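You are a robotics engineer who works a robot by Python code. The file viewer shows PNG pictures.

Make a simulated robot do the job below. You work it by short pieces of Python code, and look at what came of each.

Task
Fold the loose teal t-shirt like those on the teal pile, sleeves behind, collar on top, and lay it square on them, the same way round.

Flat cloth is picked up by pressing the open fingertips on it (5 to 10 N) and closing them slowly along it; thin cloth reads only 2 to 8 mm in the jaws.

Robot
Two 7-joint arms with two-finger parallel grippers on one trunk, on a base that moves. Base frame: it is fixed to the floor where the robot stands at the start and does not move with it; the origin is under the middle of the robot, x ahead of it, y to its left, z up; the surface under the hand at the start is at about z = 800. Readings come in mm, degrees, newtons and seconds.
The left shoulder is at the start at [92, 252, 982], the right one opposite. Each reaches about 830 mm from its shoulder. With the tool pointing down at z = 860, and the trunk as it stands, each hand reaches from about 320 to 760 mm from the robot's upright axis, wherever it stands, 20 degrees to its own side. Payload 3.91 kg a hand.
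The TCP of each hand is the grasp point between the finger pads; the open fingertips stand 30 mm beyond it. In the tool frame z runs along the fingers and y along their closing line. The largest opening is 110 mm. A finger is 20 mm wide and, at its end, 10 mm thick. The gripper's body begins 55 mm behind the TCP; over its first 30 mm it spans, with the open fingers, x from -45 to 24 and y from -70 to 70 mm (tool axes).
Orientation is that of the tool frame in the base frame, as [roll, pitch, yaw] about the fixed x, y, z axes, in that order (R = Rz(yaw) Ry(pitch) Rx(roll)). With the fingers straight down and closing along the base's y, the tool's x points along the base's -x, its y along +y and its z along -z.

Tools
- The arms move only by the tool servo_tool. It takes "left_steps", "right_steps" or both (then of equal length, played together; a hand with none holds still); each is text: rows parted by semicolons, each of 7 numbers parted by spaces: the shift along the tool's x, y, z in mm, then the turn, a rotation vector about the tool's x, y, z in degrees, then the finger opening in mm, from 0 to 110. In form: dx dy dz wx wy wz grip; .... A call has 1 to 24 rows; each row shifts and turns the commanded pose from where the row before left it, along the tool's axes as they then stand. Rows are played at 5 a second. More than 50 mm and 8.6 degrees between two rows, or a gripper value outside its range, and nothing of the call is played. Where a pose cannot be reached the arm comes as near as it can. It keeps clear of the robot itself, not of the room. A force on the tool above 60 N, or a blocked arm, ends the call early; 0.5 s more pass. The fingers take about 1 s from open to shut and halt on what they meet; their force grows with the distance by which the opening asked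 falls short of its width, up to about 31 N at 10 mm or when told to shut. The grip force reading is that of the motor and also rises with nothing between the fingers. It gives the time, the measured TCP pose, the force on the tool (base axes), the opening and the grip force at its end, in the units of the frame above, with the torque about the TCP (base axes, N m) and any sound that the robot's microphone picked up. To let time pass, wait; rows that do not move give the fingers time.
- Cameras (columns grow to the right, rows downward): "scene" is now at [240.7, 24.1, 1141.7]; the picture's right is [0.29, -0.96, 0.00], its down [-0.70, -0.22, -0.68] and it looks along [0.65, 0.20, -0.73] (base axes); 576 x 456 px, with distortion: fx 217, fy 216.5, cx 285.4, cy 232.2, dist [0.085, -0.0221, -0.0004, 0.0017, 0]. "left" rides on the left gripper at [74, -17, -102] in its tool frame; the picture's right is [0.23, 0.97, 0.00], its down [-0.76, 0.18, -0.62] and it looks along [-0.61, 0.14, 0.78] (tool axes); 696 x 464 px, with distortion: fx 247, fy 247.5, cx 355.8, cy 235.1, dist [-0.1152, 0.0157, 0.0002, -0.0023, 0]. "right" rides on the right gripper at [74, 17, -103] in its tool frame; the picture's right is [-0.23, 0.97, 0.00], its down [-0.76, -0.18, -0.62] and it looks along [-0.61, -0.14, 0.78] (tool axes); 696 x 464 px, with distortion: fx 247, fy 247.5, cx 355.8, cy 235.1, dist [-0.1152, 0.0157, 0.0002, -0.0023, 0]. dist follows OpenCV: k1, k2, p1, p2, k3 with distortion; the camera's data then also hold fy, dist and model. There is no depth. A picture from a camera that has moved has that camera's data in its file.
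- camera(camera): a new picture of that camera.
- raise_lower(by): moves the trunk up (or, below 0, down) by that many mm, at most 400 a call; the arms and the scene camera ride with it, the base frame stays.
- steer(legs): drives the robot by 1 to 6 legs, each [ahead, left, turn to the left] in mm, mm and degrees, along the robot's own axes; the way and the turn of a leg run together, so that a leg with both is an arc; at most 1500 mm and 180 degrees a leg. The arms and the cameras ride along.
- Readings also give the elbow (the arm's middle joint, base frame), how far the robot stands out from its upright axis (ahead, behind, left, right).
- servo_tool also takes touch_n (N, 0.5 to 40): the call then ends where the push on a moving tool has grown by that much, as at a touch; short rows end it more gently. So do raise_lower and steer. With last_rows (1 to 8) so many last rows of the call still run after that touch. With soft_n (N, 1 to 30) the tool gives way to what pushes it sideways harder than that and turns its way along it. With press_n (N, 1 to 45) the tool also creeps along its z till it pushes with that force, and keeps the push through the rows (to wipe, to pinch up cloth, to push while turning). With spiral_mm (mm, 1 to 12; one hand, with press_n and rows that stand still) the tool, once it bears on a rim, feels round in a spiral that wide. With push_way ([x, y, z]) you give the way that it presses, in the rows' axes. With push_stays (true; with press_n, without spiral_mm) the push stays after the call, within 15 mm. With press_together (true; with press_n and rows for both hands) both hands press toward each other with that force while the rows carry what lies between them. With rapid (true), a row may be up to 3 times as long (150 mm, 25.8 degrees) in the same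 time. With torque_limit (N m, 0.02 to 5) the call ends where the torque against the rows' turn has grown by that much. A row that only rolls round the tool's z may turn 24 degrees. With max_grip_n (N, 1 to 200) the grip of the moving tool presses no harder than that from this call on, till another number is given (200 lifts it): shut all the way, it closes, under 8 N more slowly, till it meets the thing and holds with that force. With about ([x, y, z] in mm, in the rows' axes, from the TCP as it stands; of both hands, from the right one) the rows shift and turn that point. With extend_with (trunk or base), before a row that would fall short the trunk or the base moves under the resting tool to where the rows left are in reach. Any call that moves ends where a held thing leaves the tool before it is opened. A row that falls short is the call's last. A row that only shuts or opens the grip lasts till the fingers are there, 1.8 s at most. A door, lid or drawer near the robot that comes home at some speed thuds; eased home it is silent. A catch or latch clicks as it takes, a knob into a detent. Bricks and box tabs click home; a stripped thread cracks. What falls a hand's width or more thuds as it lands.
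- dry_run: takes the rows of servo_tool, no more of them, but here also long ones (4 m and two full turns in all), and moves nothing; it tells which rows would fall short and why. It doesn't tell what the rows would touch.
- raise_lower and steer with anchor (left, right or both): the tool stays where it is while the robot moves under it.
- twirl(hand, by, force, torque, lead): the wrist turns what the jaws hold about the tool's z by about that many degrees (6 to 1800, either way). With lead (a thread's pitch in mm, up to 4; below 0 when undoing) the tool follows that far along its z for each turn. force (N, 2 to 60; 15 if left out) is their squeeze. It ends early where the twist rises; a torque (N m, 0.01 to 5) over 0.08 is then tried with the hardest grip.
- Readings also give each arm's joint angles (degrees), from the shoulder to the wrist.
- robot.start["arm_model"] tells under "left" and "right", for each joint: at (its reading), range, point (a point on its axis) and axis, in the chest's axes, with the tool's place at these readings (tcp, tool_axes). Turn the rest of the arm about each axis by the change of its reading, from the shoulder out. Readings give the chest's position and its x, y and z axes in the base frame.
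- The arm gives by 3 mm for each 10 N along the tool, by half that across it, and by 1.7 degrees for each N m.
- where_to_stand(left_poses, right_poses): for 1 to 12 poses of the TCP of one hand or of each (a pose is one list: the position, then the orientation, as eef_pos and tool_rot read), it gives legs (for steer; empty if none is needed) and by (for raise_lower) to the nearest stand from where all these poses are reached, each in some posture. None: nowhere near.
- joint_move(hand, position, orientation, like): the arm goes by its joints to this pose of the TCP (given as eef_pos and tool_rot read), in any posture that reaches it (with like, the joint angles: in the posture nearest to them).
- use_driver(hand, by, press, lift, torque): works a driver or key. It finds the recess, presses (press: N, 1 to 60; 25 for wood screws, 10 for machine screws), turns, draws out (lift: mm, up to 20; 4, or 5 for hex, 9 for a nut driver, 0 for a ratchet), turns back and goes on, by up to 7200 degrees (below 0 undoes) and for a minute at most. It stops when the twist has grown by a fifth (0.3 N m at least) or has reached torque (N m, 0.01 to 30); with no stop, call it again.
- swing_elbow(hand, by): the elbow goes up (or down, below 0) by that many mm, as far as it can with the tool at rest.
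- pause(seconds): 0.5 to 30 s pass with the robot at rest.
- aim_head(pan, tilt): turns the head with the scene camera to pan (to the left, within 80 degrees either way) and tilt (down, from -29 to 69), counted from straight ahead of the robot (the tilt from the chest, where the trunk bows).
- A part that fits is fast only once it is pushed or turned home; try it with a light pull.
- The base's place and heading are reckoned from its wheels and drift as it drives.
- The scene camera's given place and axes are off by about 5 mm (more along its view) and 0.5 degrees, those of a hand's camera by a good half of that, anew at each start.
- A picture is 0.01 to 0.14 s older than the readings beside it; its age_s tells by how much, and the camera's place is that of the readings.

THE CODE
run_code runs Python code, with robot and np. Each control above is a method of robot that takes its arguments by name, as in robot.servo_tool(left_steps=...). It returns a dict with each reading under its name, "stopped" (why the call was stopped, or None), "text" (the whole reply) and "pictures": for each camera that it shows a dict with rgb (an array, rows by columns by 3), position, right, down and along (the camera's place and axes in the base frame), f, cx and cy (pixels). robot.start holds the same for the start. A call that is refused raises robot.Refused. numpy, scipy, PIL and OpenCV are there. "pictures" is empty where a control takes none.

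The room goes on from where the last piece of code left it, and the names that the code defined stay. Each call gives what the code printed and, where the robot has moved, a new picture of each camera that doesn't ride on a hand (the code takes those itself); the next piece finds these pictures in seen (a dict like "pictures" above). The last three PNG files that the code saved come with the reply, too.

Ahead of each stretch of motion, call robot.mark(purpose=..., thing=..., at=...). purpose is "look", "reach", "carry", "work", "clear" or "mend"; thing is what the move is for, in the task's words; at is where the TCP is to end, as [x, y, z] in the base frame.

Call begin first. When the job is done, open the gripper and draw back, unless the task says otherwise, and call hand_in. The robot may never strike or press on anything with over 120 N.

Request:
begin()

```text
The code runs in /workdir/runs/start0.
time_s: 0.0
left_eef_pos: [431.8, 344.2, 1117.4]
left_tool_rot: [179.8, 0.0, 180.0]
left_ft_force: [0.0, 0.0, 0.0]
left_torque: [0.0, 0.0, 0.0]
left_grip_width: 110.0
left_gripper_force: 0.0
left_joint angles: [21.5, 132.4, 44.2, 94.2, 133.9, -105.1, 32.8]
left_elbow: [175.0, 484.0, 1208.1]
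right_eef_pos: [525.4, -34.1, 1142.2]
right_tool_rot: [179.7, 0.0, -179.5]
right_ft_force: [0.0, 0.0, 0.0]
right_torque: [0.0, 0.0, 0.0]
right_grip_width: 110.0
right_gripper_force: 0.0
right_joint angles: [164.7, 4.4, -87.9, 53.5, -60.1, 114.9, -123.8]
right_elbow: [353.8, -247.1, 1188.1]
trunk travel left (down, up): [-240.0, 274.0]
robot x, y, heading: [-2.5, 1.2, 0.1]
stands out: [580.0, 320.0, 570.0, 320.0]
chest position: [75.5, -0.1, 993.6]
chest axes: [[0.8015, 0.0, -0.598], [0.0, 1.0, 0.0], [0.598, 0.0, 0.8015]]
head pan, tilt: [17.1, 47.0]
at 0 s; pictures: scene
```

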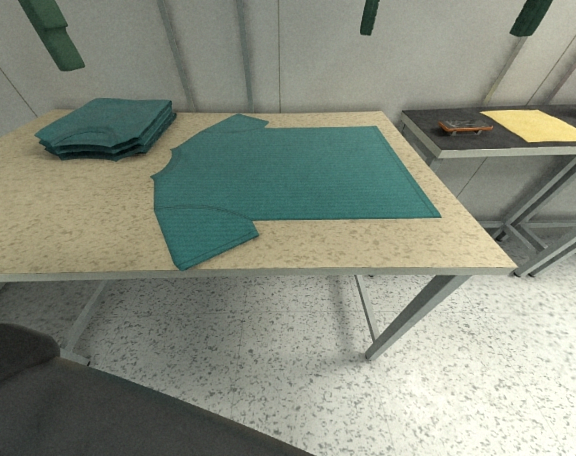

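```python
from PIL import Image
import cv2
print(robot.start.keys())
print(robot.start['text'])
pics={}
for c in ['scene','left','right']:
    r=robot.camera(camera=c)
    p=r['pictures'][c]; pics[c]=p
    print(c,{k:v for k,v in p.items() if k!='rgb'})
    im=Image.fromarray(p['rgb']); im=im.resize((im.width*2,im.height*2),Image.LANCZOS); im.save(f'{c}0.png')
print(robot.start['arm_model'])
```

```text
dict_keys(['stopped', 'text', 'time_s', 'left_eef_pos', 'left_tool_rot', 'left_ft_force', 'left_torque', 'left_grip_width', 'left_gripper_force', 'left_joint angles', 'left_elbow', 'right_eef_pos', 'right_tool_rot', 'right_ft_force', 'right_torque', 'right_grip_width', 'right_gripper_force', 'right_joint angles', 'right_elbow', 'trunk travel left (down, up)', 'robot x, y, heading', 'stands out', 'chest position', 'chest axes', 'head pan, tilt', 'pictures', 'arm_model'])
time_s: 0.0
left_eef_pos: [431.8, 344.2, 1117.4]
left_tool_rot: [179.8, 0.0, 180.0]
left_ft_force: [0.0, 0.0, 0.0]
left_torque: [0.0, 0.0, 0.0]
left_grip_width: 110.0
left_gripper_force: 0.0
left_joint angles: [21.5, 132.4, 44.2, 94.2, 133.9, -105.1, 32.8]
left_elbow: [175.0, 484.0, 1208.1]
right_eef_pos: [525.4, -34.1, 1142.2]
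right_tool_rot: [179.7, 0.0, -179.5]
right_ft_force: [0.0, 0.0, 0.0]
right_torque: [0.0, 0.0, 0.0]
right_grip_width: 110.0
right_gripper_force: 0.0
right_joint angles: [164.7, 4.4, -87.9, 53.5, -60.1, 114.9, -123.8]
right_elbow: [353.8, -247.1, 1188.1]
trunk travel left (down, up): [-240.0, 274.0]
robot x, y, heading: [-2.5, 1.2, 0.1]
stands out: [580.0, 320.0, 570.0, 320.0]
chest position: [75.5, -0.1, 993.6]
chest axes: [[0.8015, 0.0, -0.598], [0.0, 1.0, 0.0], [0.598, 0.0, 0.8015]]
head pan, tilt: [17.1, 47.0]
scene {'position': array([ 240.7,   24.1, 1141.7]), 'right': array([ 0.2939, -0.9558,  0.    ]), 'down': array([-0.6995, -0.2151, -0.6815]), 'along': array([ 0.6514,  0.2003, -0.7318]), 'f': 217.0, 'cx': 285.4, 'cy': 232.2, 'fy': 216.5, 'dist': array([ 0.085 , -0.0221, -0.0004,  0.0017,  0.    ]), 'model': 'radial', 'age_s': 0.034}
left {'position': array([ 357.7,  327.3, 1219.2]), 'right': array([-0.2247,  0.9744,  0.0041]), 'down': array([0.7629, 0.1733, 0.6228]), 'along': array([ 0.6062,  0.1431, -0.7823]), 'f': 247.0, 'cx': 355.8, 'cy': 235.1, 'fy': 247.5, 'dist': array([-0.1152,  0.0157,  0.0002, -0.0023,  0.    ]), 'model': 'radial', 'age_s': 0.036}
right {'position': array([ 451.3,  -17.8, 1245.1]), 'right': array([0.2211, 0.9753, 0.0059]), 'down': array([ 0.7635, -0.1768,  0.6212]), 'along': array([ 0.6069, -0.1329, -0.7837]), 'f': 247.0, 'cx': 355.8, 'cy': 235.1, 'fy': 247.5, 'dist': array([-0.1152,  0.0157,  0.0002, -0.0023,  0.    ]), 'model': 'radial', 'age_s': 0.034}
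{'left': {'at': [21.48, 132.43, 44.23, 94.21, 133.94, -105.13, 32.77], 'range': [[-66.0, 170.0], [-23.0, 147.0], [-147.0, 147.0], [2.0, 144.0], [-164.0, 164.0], [-115.0, 115.0], [-172.0, 172.0]], 'point': [[20.0, 182.0, 0.0], [20.0, 252.0, 0.0], [-4.7, 325.7, 62.7], [-47.9, 483.5, 231.2], [-5.6, 453.1, 319.8], [97.9, 343.8, 464.6], [130.8, 343.9, 420.6]], 'axis': [[0.0, -1.0, 0.0], [0.9305, 0.0, 0.3662], [0.2471, -0.7381, -0.6278], [0.8428, 0.4834, -0.2367], [-0.4951, 0.5235, -0.6935], [-0.4326, -0.8407, -0.3258], [-0.5982, -0.0027, 0.8013]], 'slides': [False, False, False, False, False, False, False], 'tcp': [211.5, 344.3, 312.4], 'tool_axes': [[-0.8013, 0.0004, -0.5982], [-0.0013, 1.0, 0.0024], [0.5982, 0.0027, -0.8013]]}, 'right': {'at': [164.71, 4.37, -87.91, 53.5, -60.14, 114.95, -123.78], 'range': [[-66.0, 170.0], [-23.0, 147.0], [-147.0, 147.0], [2.0, 144.0], [-164.0, 164.0], [-115.0, 115.0], [-172.0, 172.0]], 'point': [[20.0, -182.0, 0.0], [20.0, -252.0, 0.0], [46.3, -259.6, 96.0], [107.1, -247.5, 322.6], [127.9, -192.8, 407.1], [158.0, -35.0, 540.6], [190.9, -34.7, 496.5]], 'axis': [[0.0, -1.0, 0.0], [0.9646, 0.0, -0.2638], [0.263, -0.0763, 0.9618], [-0.9647, -0.0364, 0.2609], [0.1443, 0.7556, 0.6389], [-0.6715, 0.549, -0.4977], [0.5982, 0.0052, -0.8014]], 'slides': [False, False, False, False, False, False, False], 'tcp': [271.7, -34.0, 388.3], 'tool_axes': [[-0.8013, -0.0084, -0.5982], [-0.0098, 1.0, -0.0008], [0.5982, 0.0052, -0.8014]]}}
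at 0 s; pictures: scene0.png, left0.png, right0.png
```

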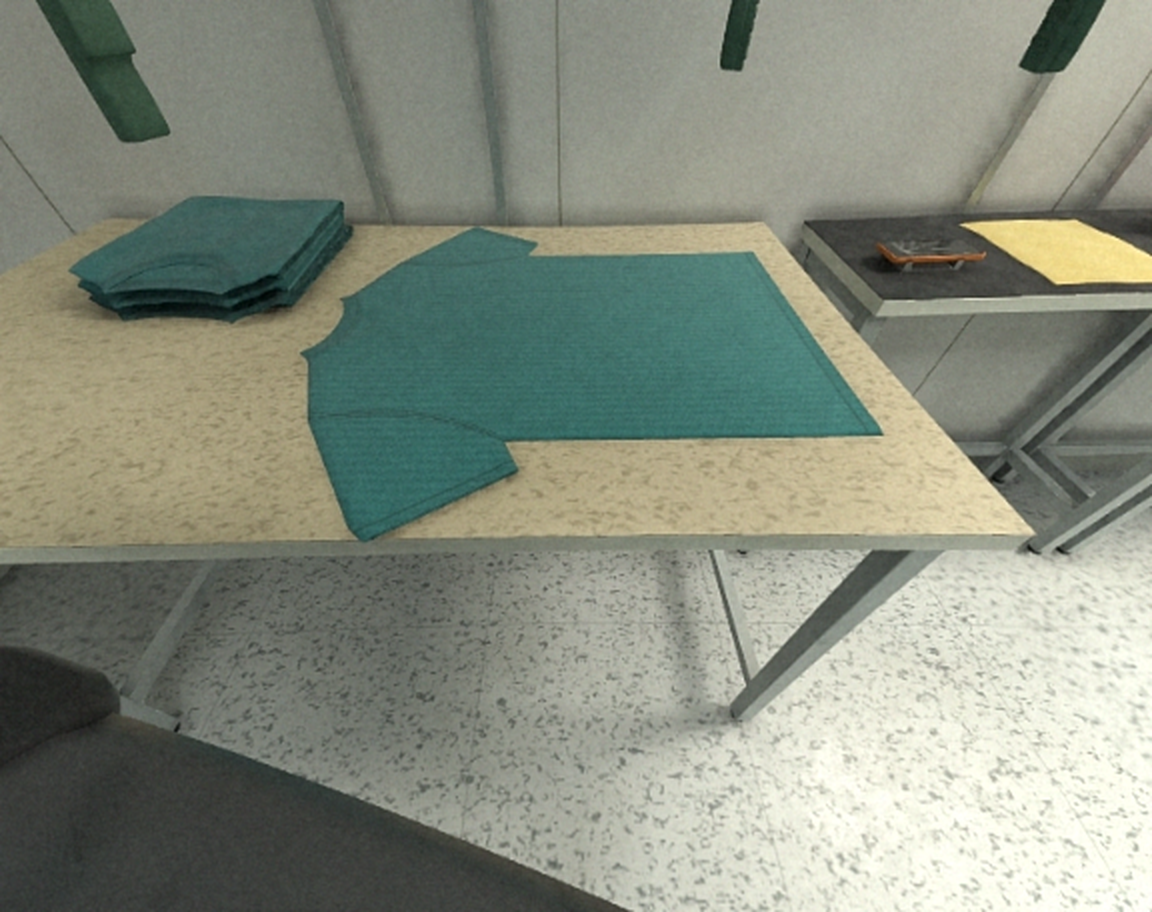

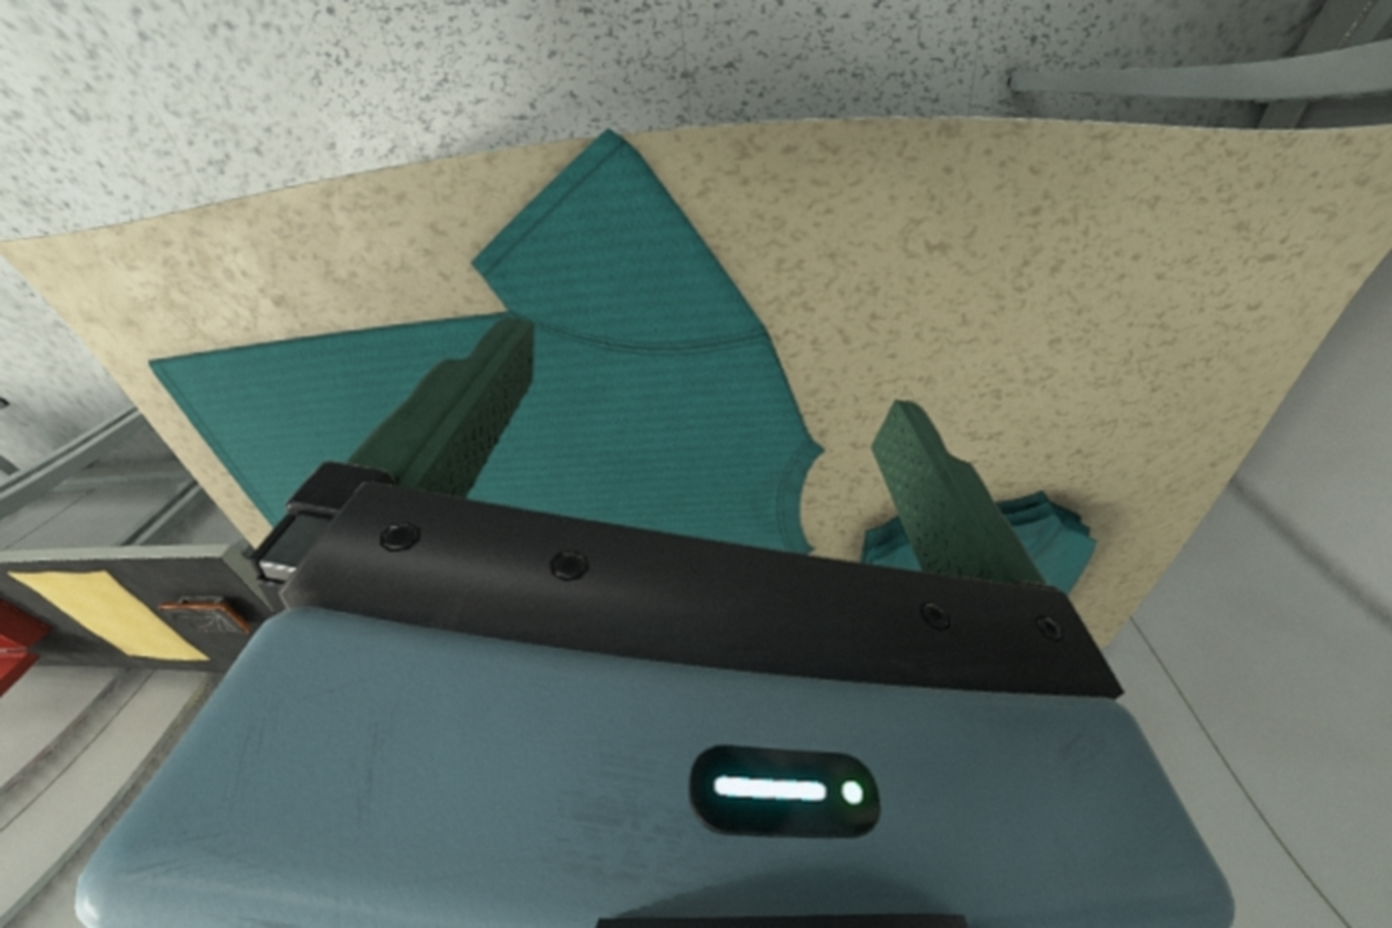

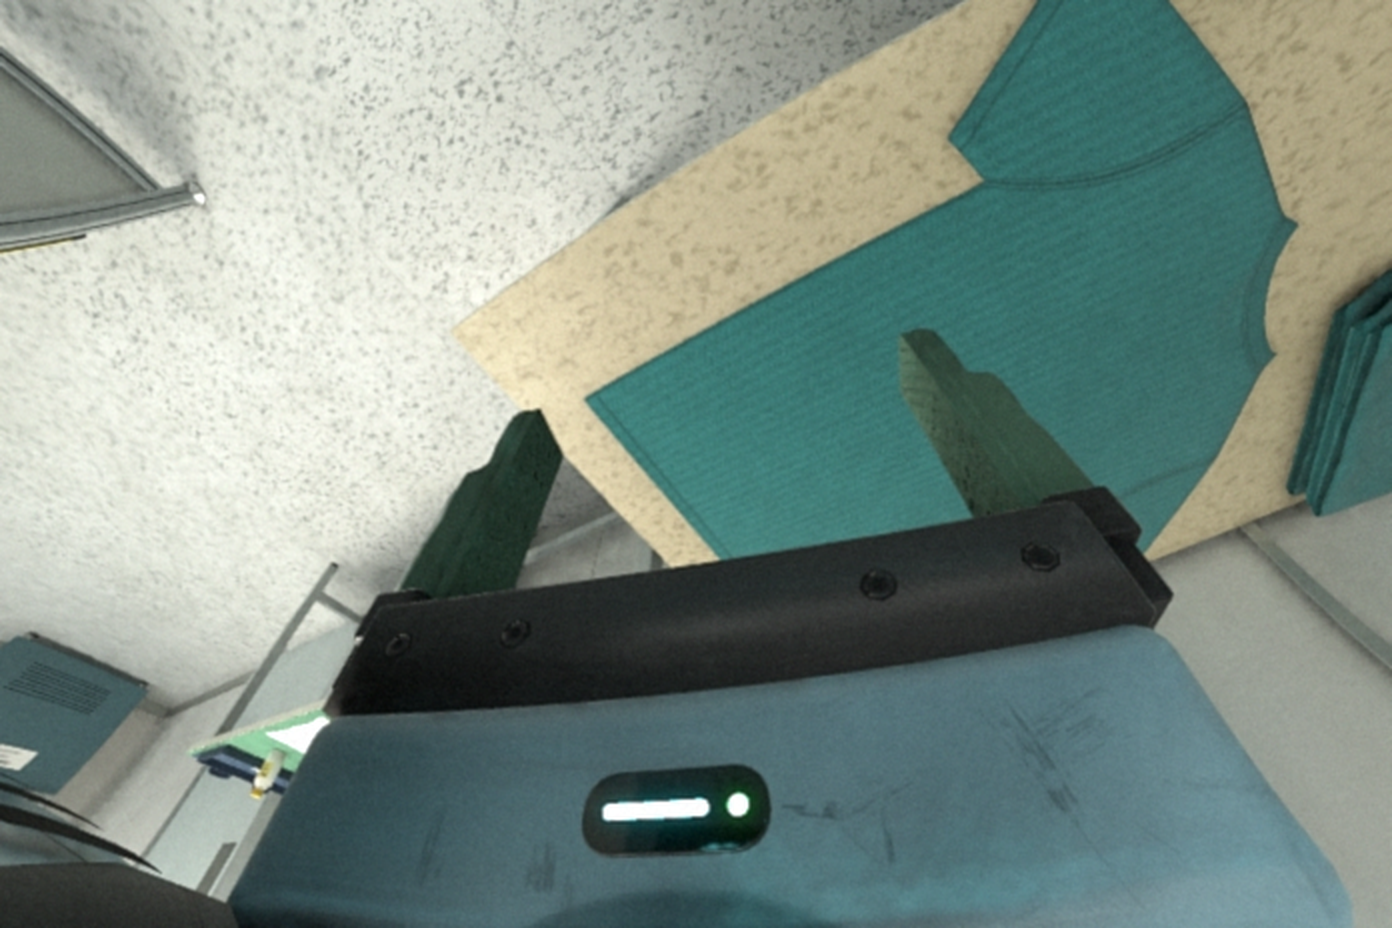

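```python
from scipy.spatial.transform import Rotation as Rot
def K_(p): return np.array([[p['f'],0,p['cx']],[0,p['fy'],p['cy']],[0,0,1.]])
def Rc(p): return np.array([p['right'],p['down'],p['along']],float)
def proj(p,P):
    P=np.asarray(P,float).reshape(-1,3)
    X=(P-np.asarray(p['position']))@Rc(p).T
    z=np.maximum(X[:,2],1e-3); x=X[:,0]/z; y=X[:,1]/z
    k1,k2,p1,p2,k3=p['dist']; r2=x*x+y*y
    f=1+k1*r2+k2*r2*r2+k3*r2**3
    xd=x*f+2*p1*x*y+p2*(r2+2*x*x); yd=y*f+p1*(r2+2*y*y)+2*p2*x*y
    uv=np.stack([xd*p['f']+p['cx'],yd*p['fy']+p['cy']],1)
    uv[(X[:,2]<=1)|(r2>(3.4 if k1>0 else 6))]=-1000
    return uv
def ray(p,u,v):
    n=cv2.undistortPointsIter(np.array([[[u,v]]],float),K_(p),np.array(p['dist']),None,None,(cv2.TERM_CRITERIA_COUNT|cv2.TERM_CRITERIA_EPS,100,1e-9))[0,0]
    d=Rc(p).T@np.array([n[0],n[1],1]); return d/np.linalg.norm(d)
def onz(p,u,v,z=800):
    d=ray(p,u,v); o=np.asarray(p['position']); return o+d*(z-o[2])/d[2]
def tri(obs):
    A=np.zeros((3,3));b=np.zeros(3)
    for p,u,v in obs:
        d=ray(p,u,v);M=np.eye(3)-np.outer(d,d);A+=M;b+=M@np.asarray(p['position'])
    X=np.linalg.solve(A,b)
    return X,[np.linalg.norm(np.cross(ray(p,u,v),X-p['position'])) for p,u,v in obs]
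def ortho(p,z=800,xr=(250,1150),yr=(-400,1000),s=1.0,grid=100,name=None,marks=()):
    W=int((yr[1]-yr[0])*s);H=int((xr[1]-xr[0])*s)
    yy,xx=np.meshgrid(yr[1]-np.arange(W)/s,xr[1]-np.arange(H)/s)
    uv=proj(p,np.stack([xx.ravel(),yy.ravel(),np.full(xx.size,z)],1)).astype(np.float32)
    im=cv2.remap(p['rgb'],uv[:,0].reshape(H,W),uv[:,1].reshape(H,W),cv2.INTER_CUBIC)
    if grid:
        o=im.copy()
        for x in range(int(np.ceil(xr[0]/grid))*grid,int(xr[1]),grid):
            r=int((xr[1]-x)*s);cv2.line(o,(0,r),(W,r),(255,255,0),1)
        for y in range(int(np.ceil(yr[0]/grid))*grid,int(yr[1]),grid):
            c=int((yr[1]-y)*s);cv2.line(o,(c,0),(c,H),(255,255,0),1)
        im=cv2.addWeighted(im,.75,o,.25,0)
        for x in range(int(np.ceil(xr[0]/grid))*grid,int(xr[1]),grid):
            cv2.putText(im,str(x),(2,int((xr[1]-x)*s)-2),0,.45,(255,0,0),1)
        for y in range(int(np.ceil(yr[0]/grid))*grid,int(yr[1]),grid):
            cv2.putText(im,str(y),(int((yr[1]-y)*s)+2,12),0,.45,(255,0,0),1)
    for m in marks:
        cv2.circle(im,(int((yr[1]-m[1])*s),int((xr[1]-m[0])*s)),4,(255,0,255),1)
    if name: Image.fromarray(im).save(name)
    return im
for c in pics: ortho(pics[c],name=f'o_{c}.png',xr=(200,1200))
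S,L,R_=pics['scene'],pics['left'],pics['right']
for n,obs in dict(hemnear=[(S,882/2,434/2),(L,149/2,361/2),(R_,585/2,399/2)],
  sleevelow=[(S,518/2,471/2),(L,472/2,263/2),(R_,948/2,136/2)],
  collar1=[(S,301/2,353/2),(L,825/2,450/2),(R_,1298/2,224/2)],
  collar2=[(S,341/2,299/2),(R_,1277/2,354/2)],
  armpit=[(S,506/2,441/2),(L,507/2,311/2),(R_,984/2,181/2)]).items():
    print(n,tri(obs),[onz(*o).round() for o in obs])
```

```text
hemnear (array([ 663.61220839, -188.99900466,  816.9473674 ]), [np.float64(4.233394411213896), np.float64(4.969967786306319), np.float64(4.403082798301601)]) [array([ 690., -197.,  800.]), array([ 670., -206.,  800.]), array([ 674., -200.,  800.])]
sleevelow (array([506.91320156, 161.96341281, 812.55603601]), [np.float64(1.7273032747155972), np.float64(1.2983553589616978), np.float64(1.404972761159298)]) [array([519., 168., 800.]), array([510., 158., 800.]), array([508., 166., 800.])]
collar1 (array([620.20161313, 509.60648558, 814.94495833]), [np.float64(1.5431848914078745), np.float64(1.1566262160958536), np.float64(2.4076698937836567)]) [array([635., 530., 800.]), array([629., 515., 800.]), array([628., 531., 800.])]
collar2 (array([770.03648367, 563.95644031, 808.90271229]), [np.float64(1.7185627077603856), np.float64(1.7185627077603625)]) [array([783., 575., 800.]), array([777., 579., 800.])]
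armpit (array([543.96693187, 191.25749167, 812.94191736]), [np.float64(1.4434537373050464), np.float64(2.0295719072006935), np.float64(0.8015061297572214)]) [array([558., 198., 800.]), array([548., 188., 800.]), array([547., 197., 800.])]
at 0 s; pictures: o_scene.png, o_left.png, o_right.png
```

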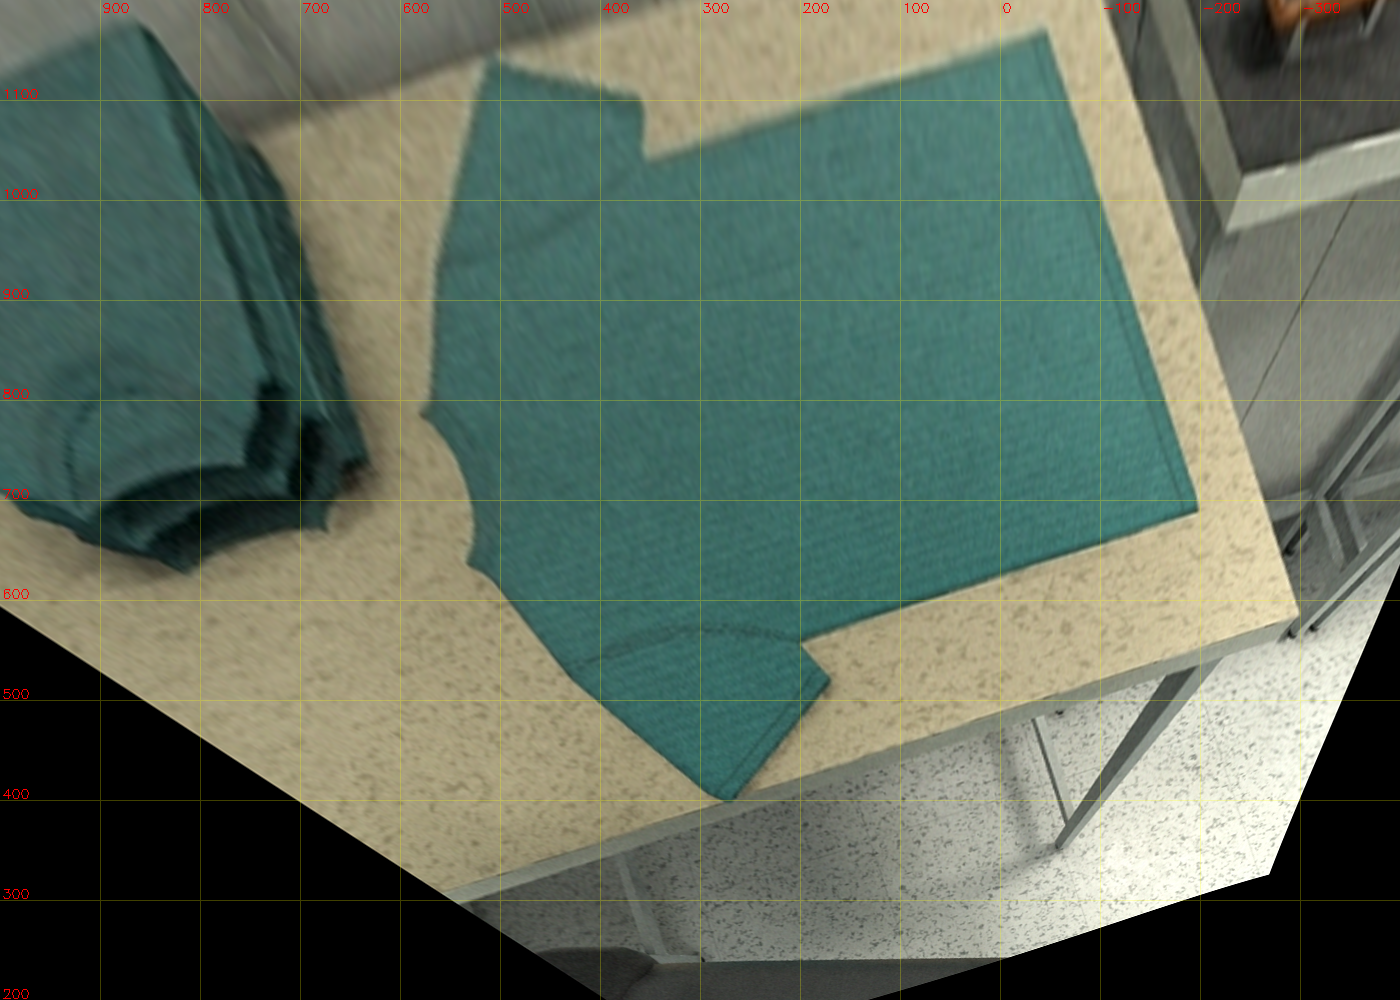

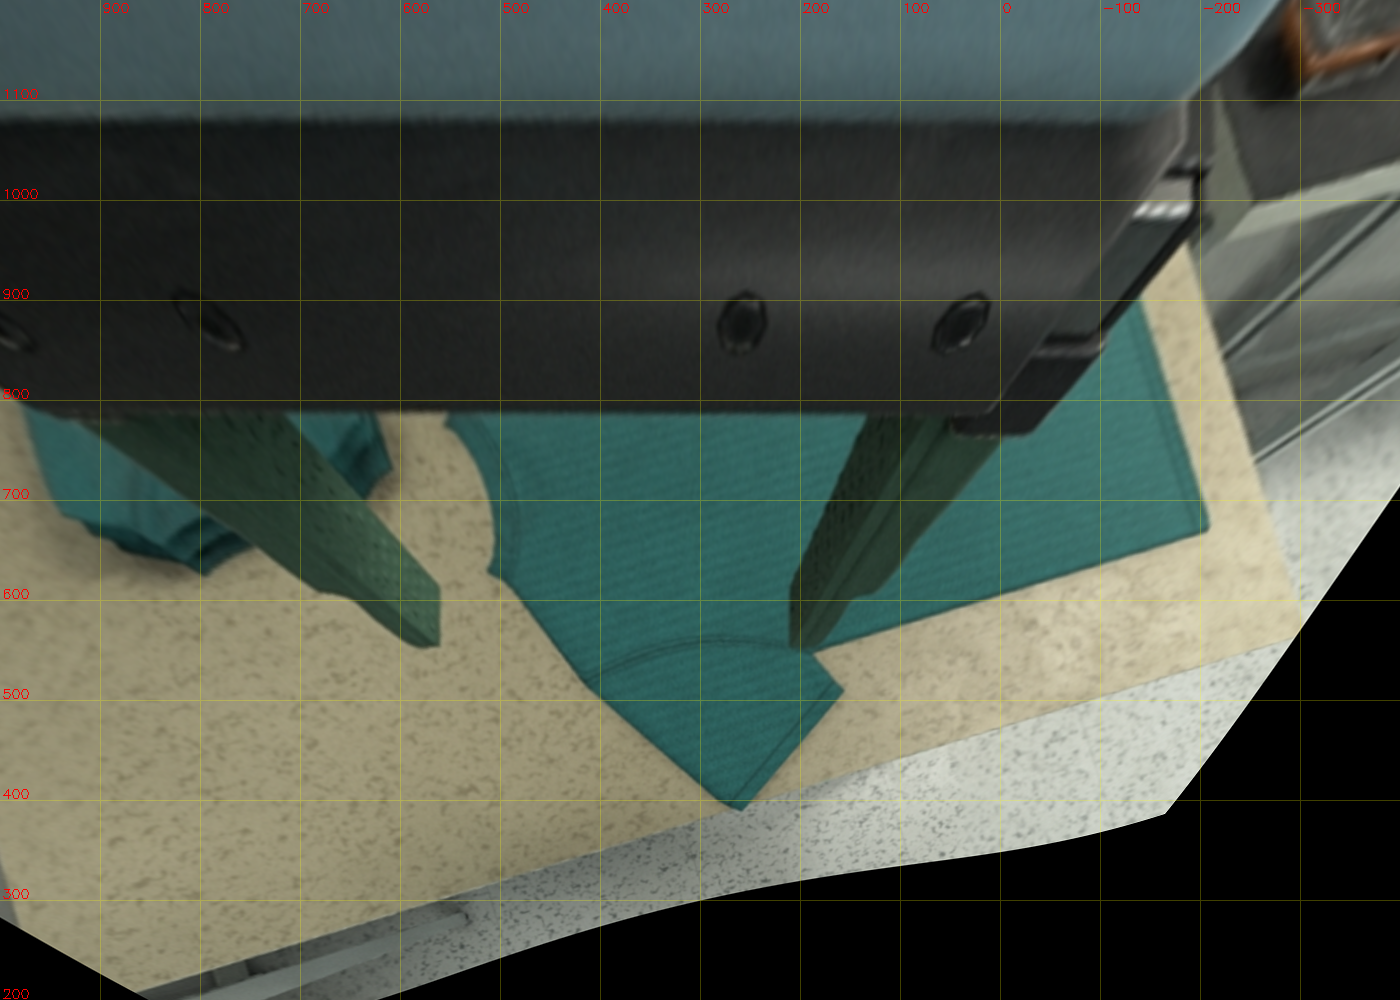

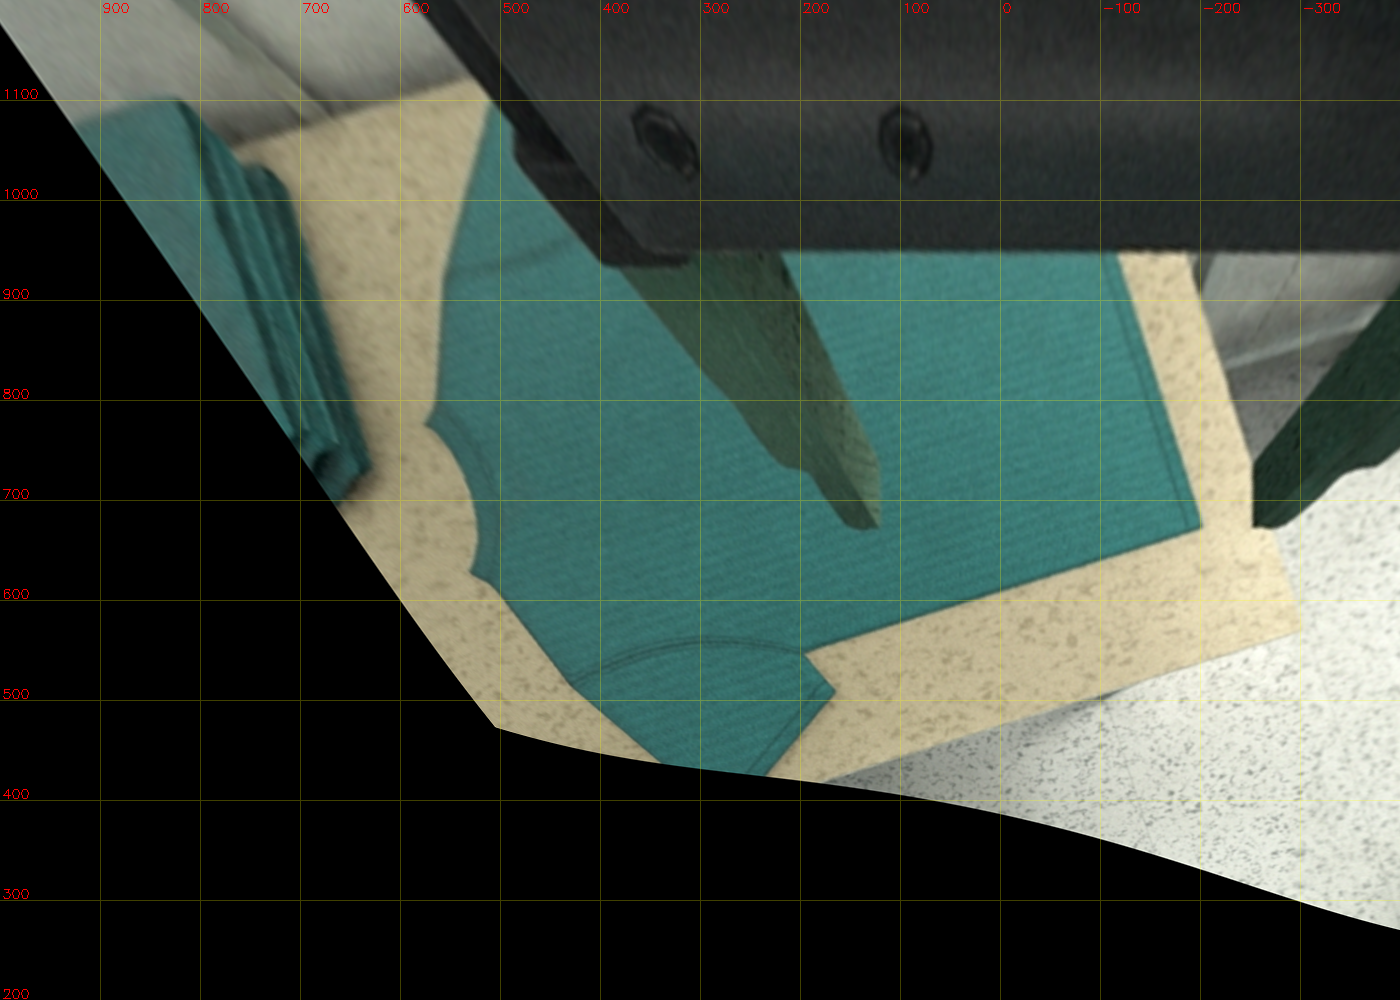

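```python
def avg(c,n=6):
    ps=[robot.camera(camera=c)['pictures'][c] for _ in range(n)]
    p=dict(ps[-1]); p['rgb']=np.mean([q['rgb'].astype(float) for q in ps],0).round().astype(np.uint8); return p
S,L,R_=avg('scene'),avg('left'),avg('right')
def crop(p,box,k,name,gam=0.7,step=10):
    x0,y0,x1,y1=box
    im=p['rgb'][y0:y1,x0:x1].astype(float)/255
    im=(im**gam*255).astype(np.uint8)
    im=cv2.resize(im,None,fx=k,fy=k,interpolation=cv2.INTER_CUBIC)
    for x in range((x0//step+1)*step,x1,step):
        c=int((x-x0+.5)*k); cv2.line(im,(c,0),(c,6),(255,0,0),1); cv2.putText(im,str(x),(c-12,18),0,.4,(255,0,0),1)
    for y in range((y0//step+1)*step,y1,step):
        c=int((y-y0+.5)*k); cv2.line(im,(0,c),(6,c),(255,0,0),1); cv2.putText(im,str(y),(8,c+4),0,.4,(255,0,0),1)
    Image.fromarray(im).save(name)
crop(S,(25,85,195,175),8,'a.png')
crop(L,(420,230,560,310),8,'b.png')
crop(R_,(620,120,696,270),7,'c.png')
print(onz(S,369,359,0), onz(S,357,276,0), onz(S,88,364,0))
```

```text
[ 613.24669472 -258.33670296    0.        ] [1039.54755852 -178.20942722    0.        ] [238.6212294  936.47103081   0.        ]
at 0 s; pictures: a.png, b.png, c.png
```

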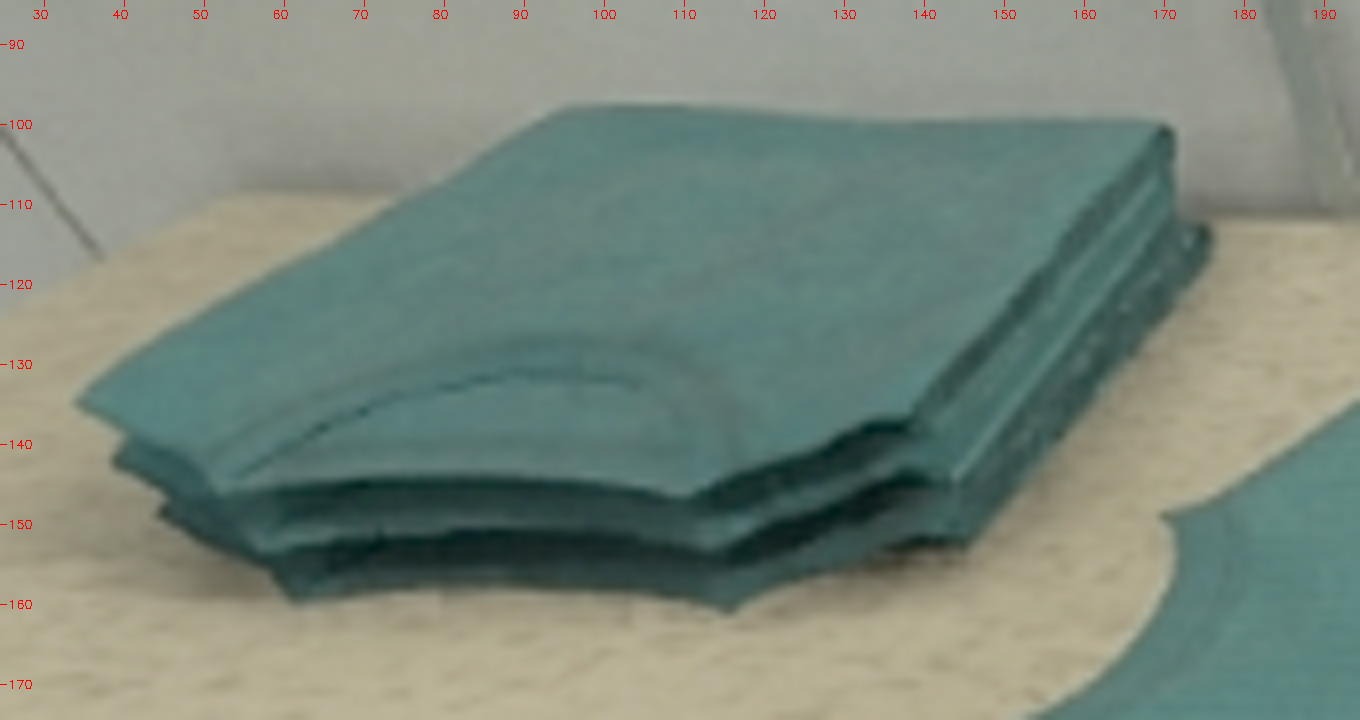

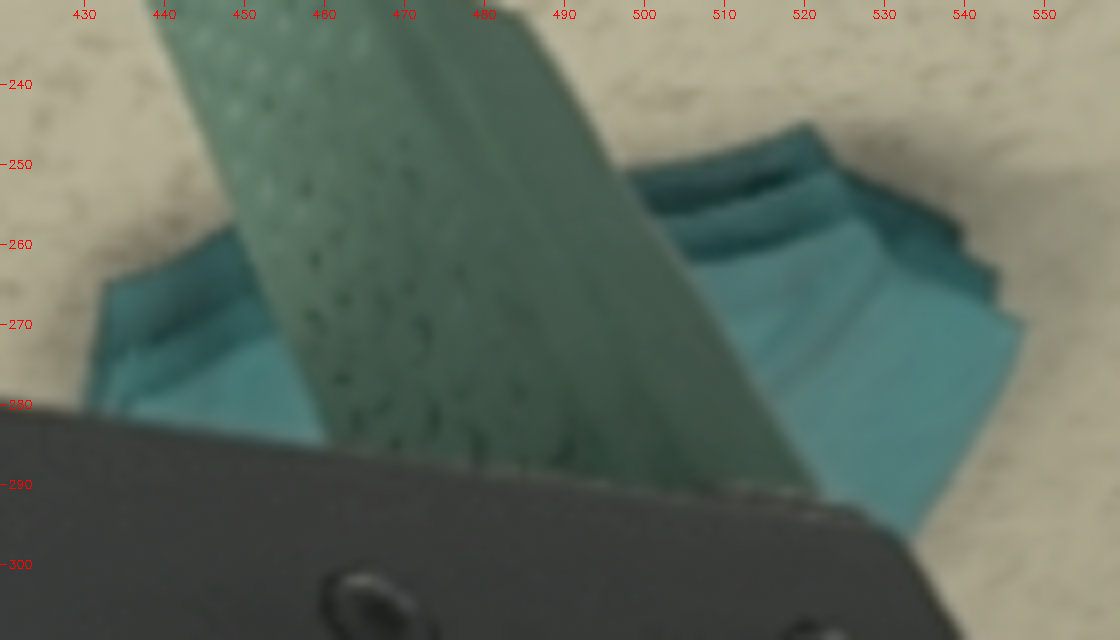

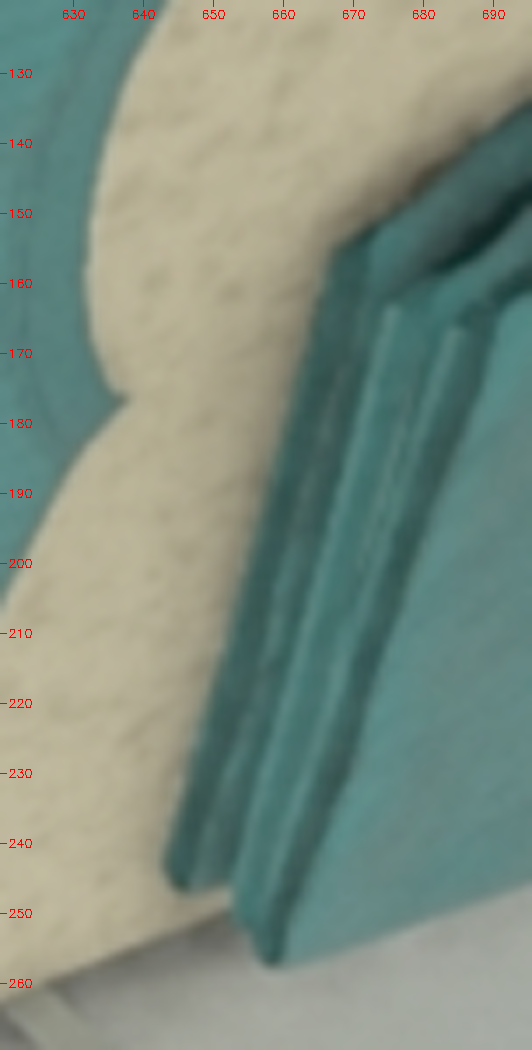

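```python
TH=np.radians(17.0)
RT=Rot.from_euler('z',TH).as_matrix()   # table axes -> base
def T(P): return np.asarray(P,float)@RT
def B(P): return np.asarray(P,float)@RT.T
np.set_printoptions(precision=1,suppress=True)
for n,obs in dict(topL_sh=[(S,34,134.7),(L,547.8,269.7)],topL_col=[(S,53,146.3),(L,527,256.5)],
    botL_col=[(S,61.5,160),(L,520.5,244.5)],botL_sh=[(S,44,148.5),(L,540,257.7)],
    botR_sh=[(S,145.5,153),(L,432.6,265),(R_,667,155)],
    topR_sh=[(S,138,136.7),(R_,691,163)], topR_far=[(S,170,100),(R_,660,257.5)],botR_far=[(S,176,115),(R_,644,245)]).items():
    X,e=tri(obs); print(n,T(X),np.array(e))
for z in (855,865,875):
    print(z,[T(onz(S,*q,z)) for q in [(34,134.7),(53,146.3),(111,146.5),(138,136.7),(170,100),(95,97.8)]])
def orthoT(p,z=808,ur=(400,1300),vr=(-500,900),s=1.0,grid=100,name=None,marks=(),gam=0.8):
    q=dict(p)
    for k in ('position','right','down','along'): q[k]=T(p[k])
    q['rgb']=((p['rgb']/255.)**gam*255).astype(np.uint8)
    return ortho(q,z,ur,vr,s,grid,name,marks)
orthoT(S,name='a.png',z=810);orthoT(L,name='b.png',z=810);orthoT(R_,name='c.png',z=810)
print(T(onz(S,369,359,0)),T(onz(S,88,364,0)))
```

```text
topL_sh [845.2 617.6 868.4] [2.4 2.4]
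topL_col [814.2 561.1 852.9] [1.9 1.9]
botL_col [810.7 564.1 816.4] [2.3 2.3]
botL_sh [842.  618.1 832.4] [2.7 2.7]
botR_sh [861.  363.6 817.3] [3.6 2.5 3.3]
topR_sh [870.1 371.2 858.3] [0. 0.]
topR_far [1183.   389.7  857.7] [0.6 0.6]
botR_far [1174.7  383.5  809.6] [0.7 0.7]
855 [array([872.3, 650.9, 855. ]), array([807.9, 557.2, 855. ]), array([815. , 417.5, 855. ]), array([877.6, 376.1, 855. ]), array([1193.5,  395. ,  855. ]), array([1189.4,  666. ,  855. ])]
865 [array([850.1, 626.6, 865. ]), array([788. , 536.1, 865. ]), array([794.9, 401.3, 865. ]), array([855.3, 361.3, 865. ]), array([1160.1,  379.5,  865. ]), array([1156.2,  641.1,  865. ])]
875 [array([828. , 602.2, 875. ]), array([768.1, 515. , 875. ]), array([774.7, 385.1, 875. ]), array([832.9, 346.6, 875. ]), array([1126.8,  364.1,  875. ]), array([1123. ,  616.2,  875. ])]
[ 510.9 -426.3    0. ] [502.  825.8   0. ]
at 0 s; pictures: a.png, b.png, c.png
```

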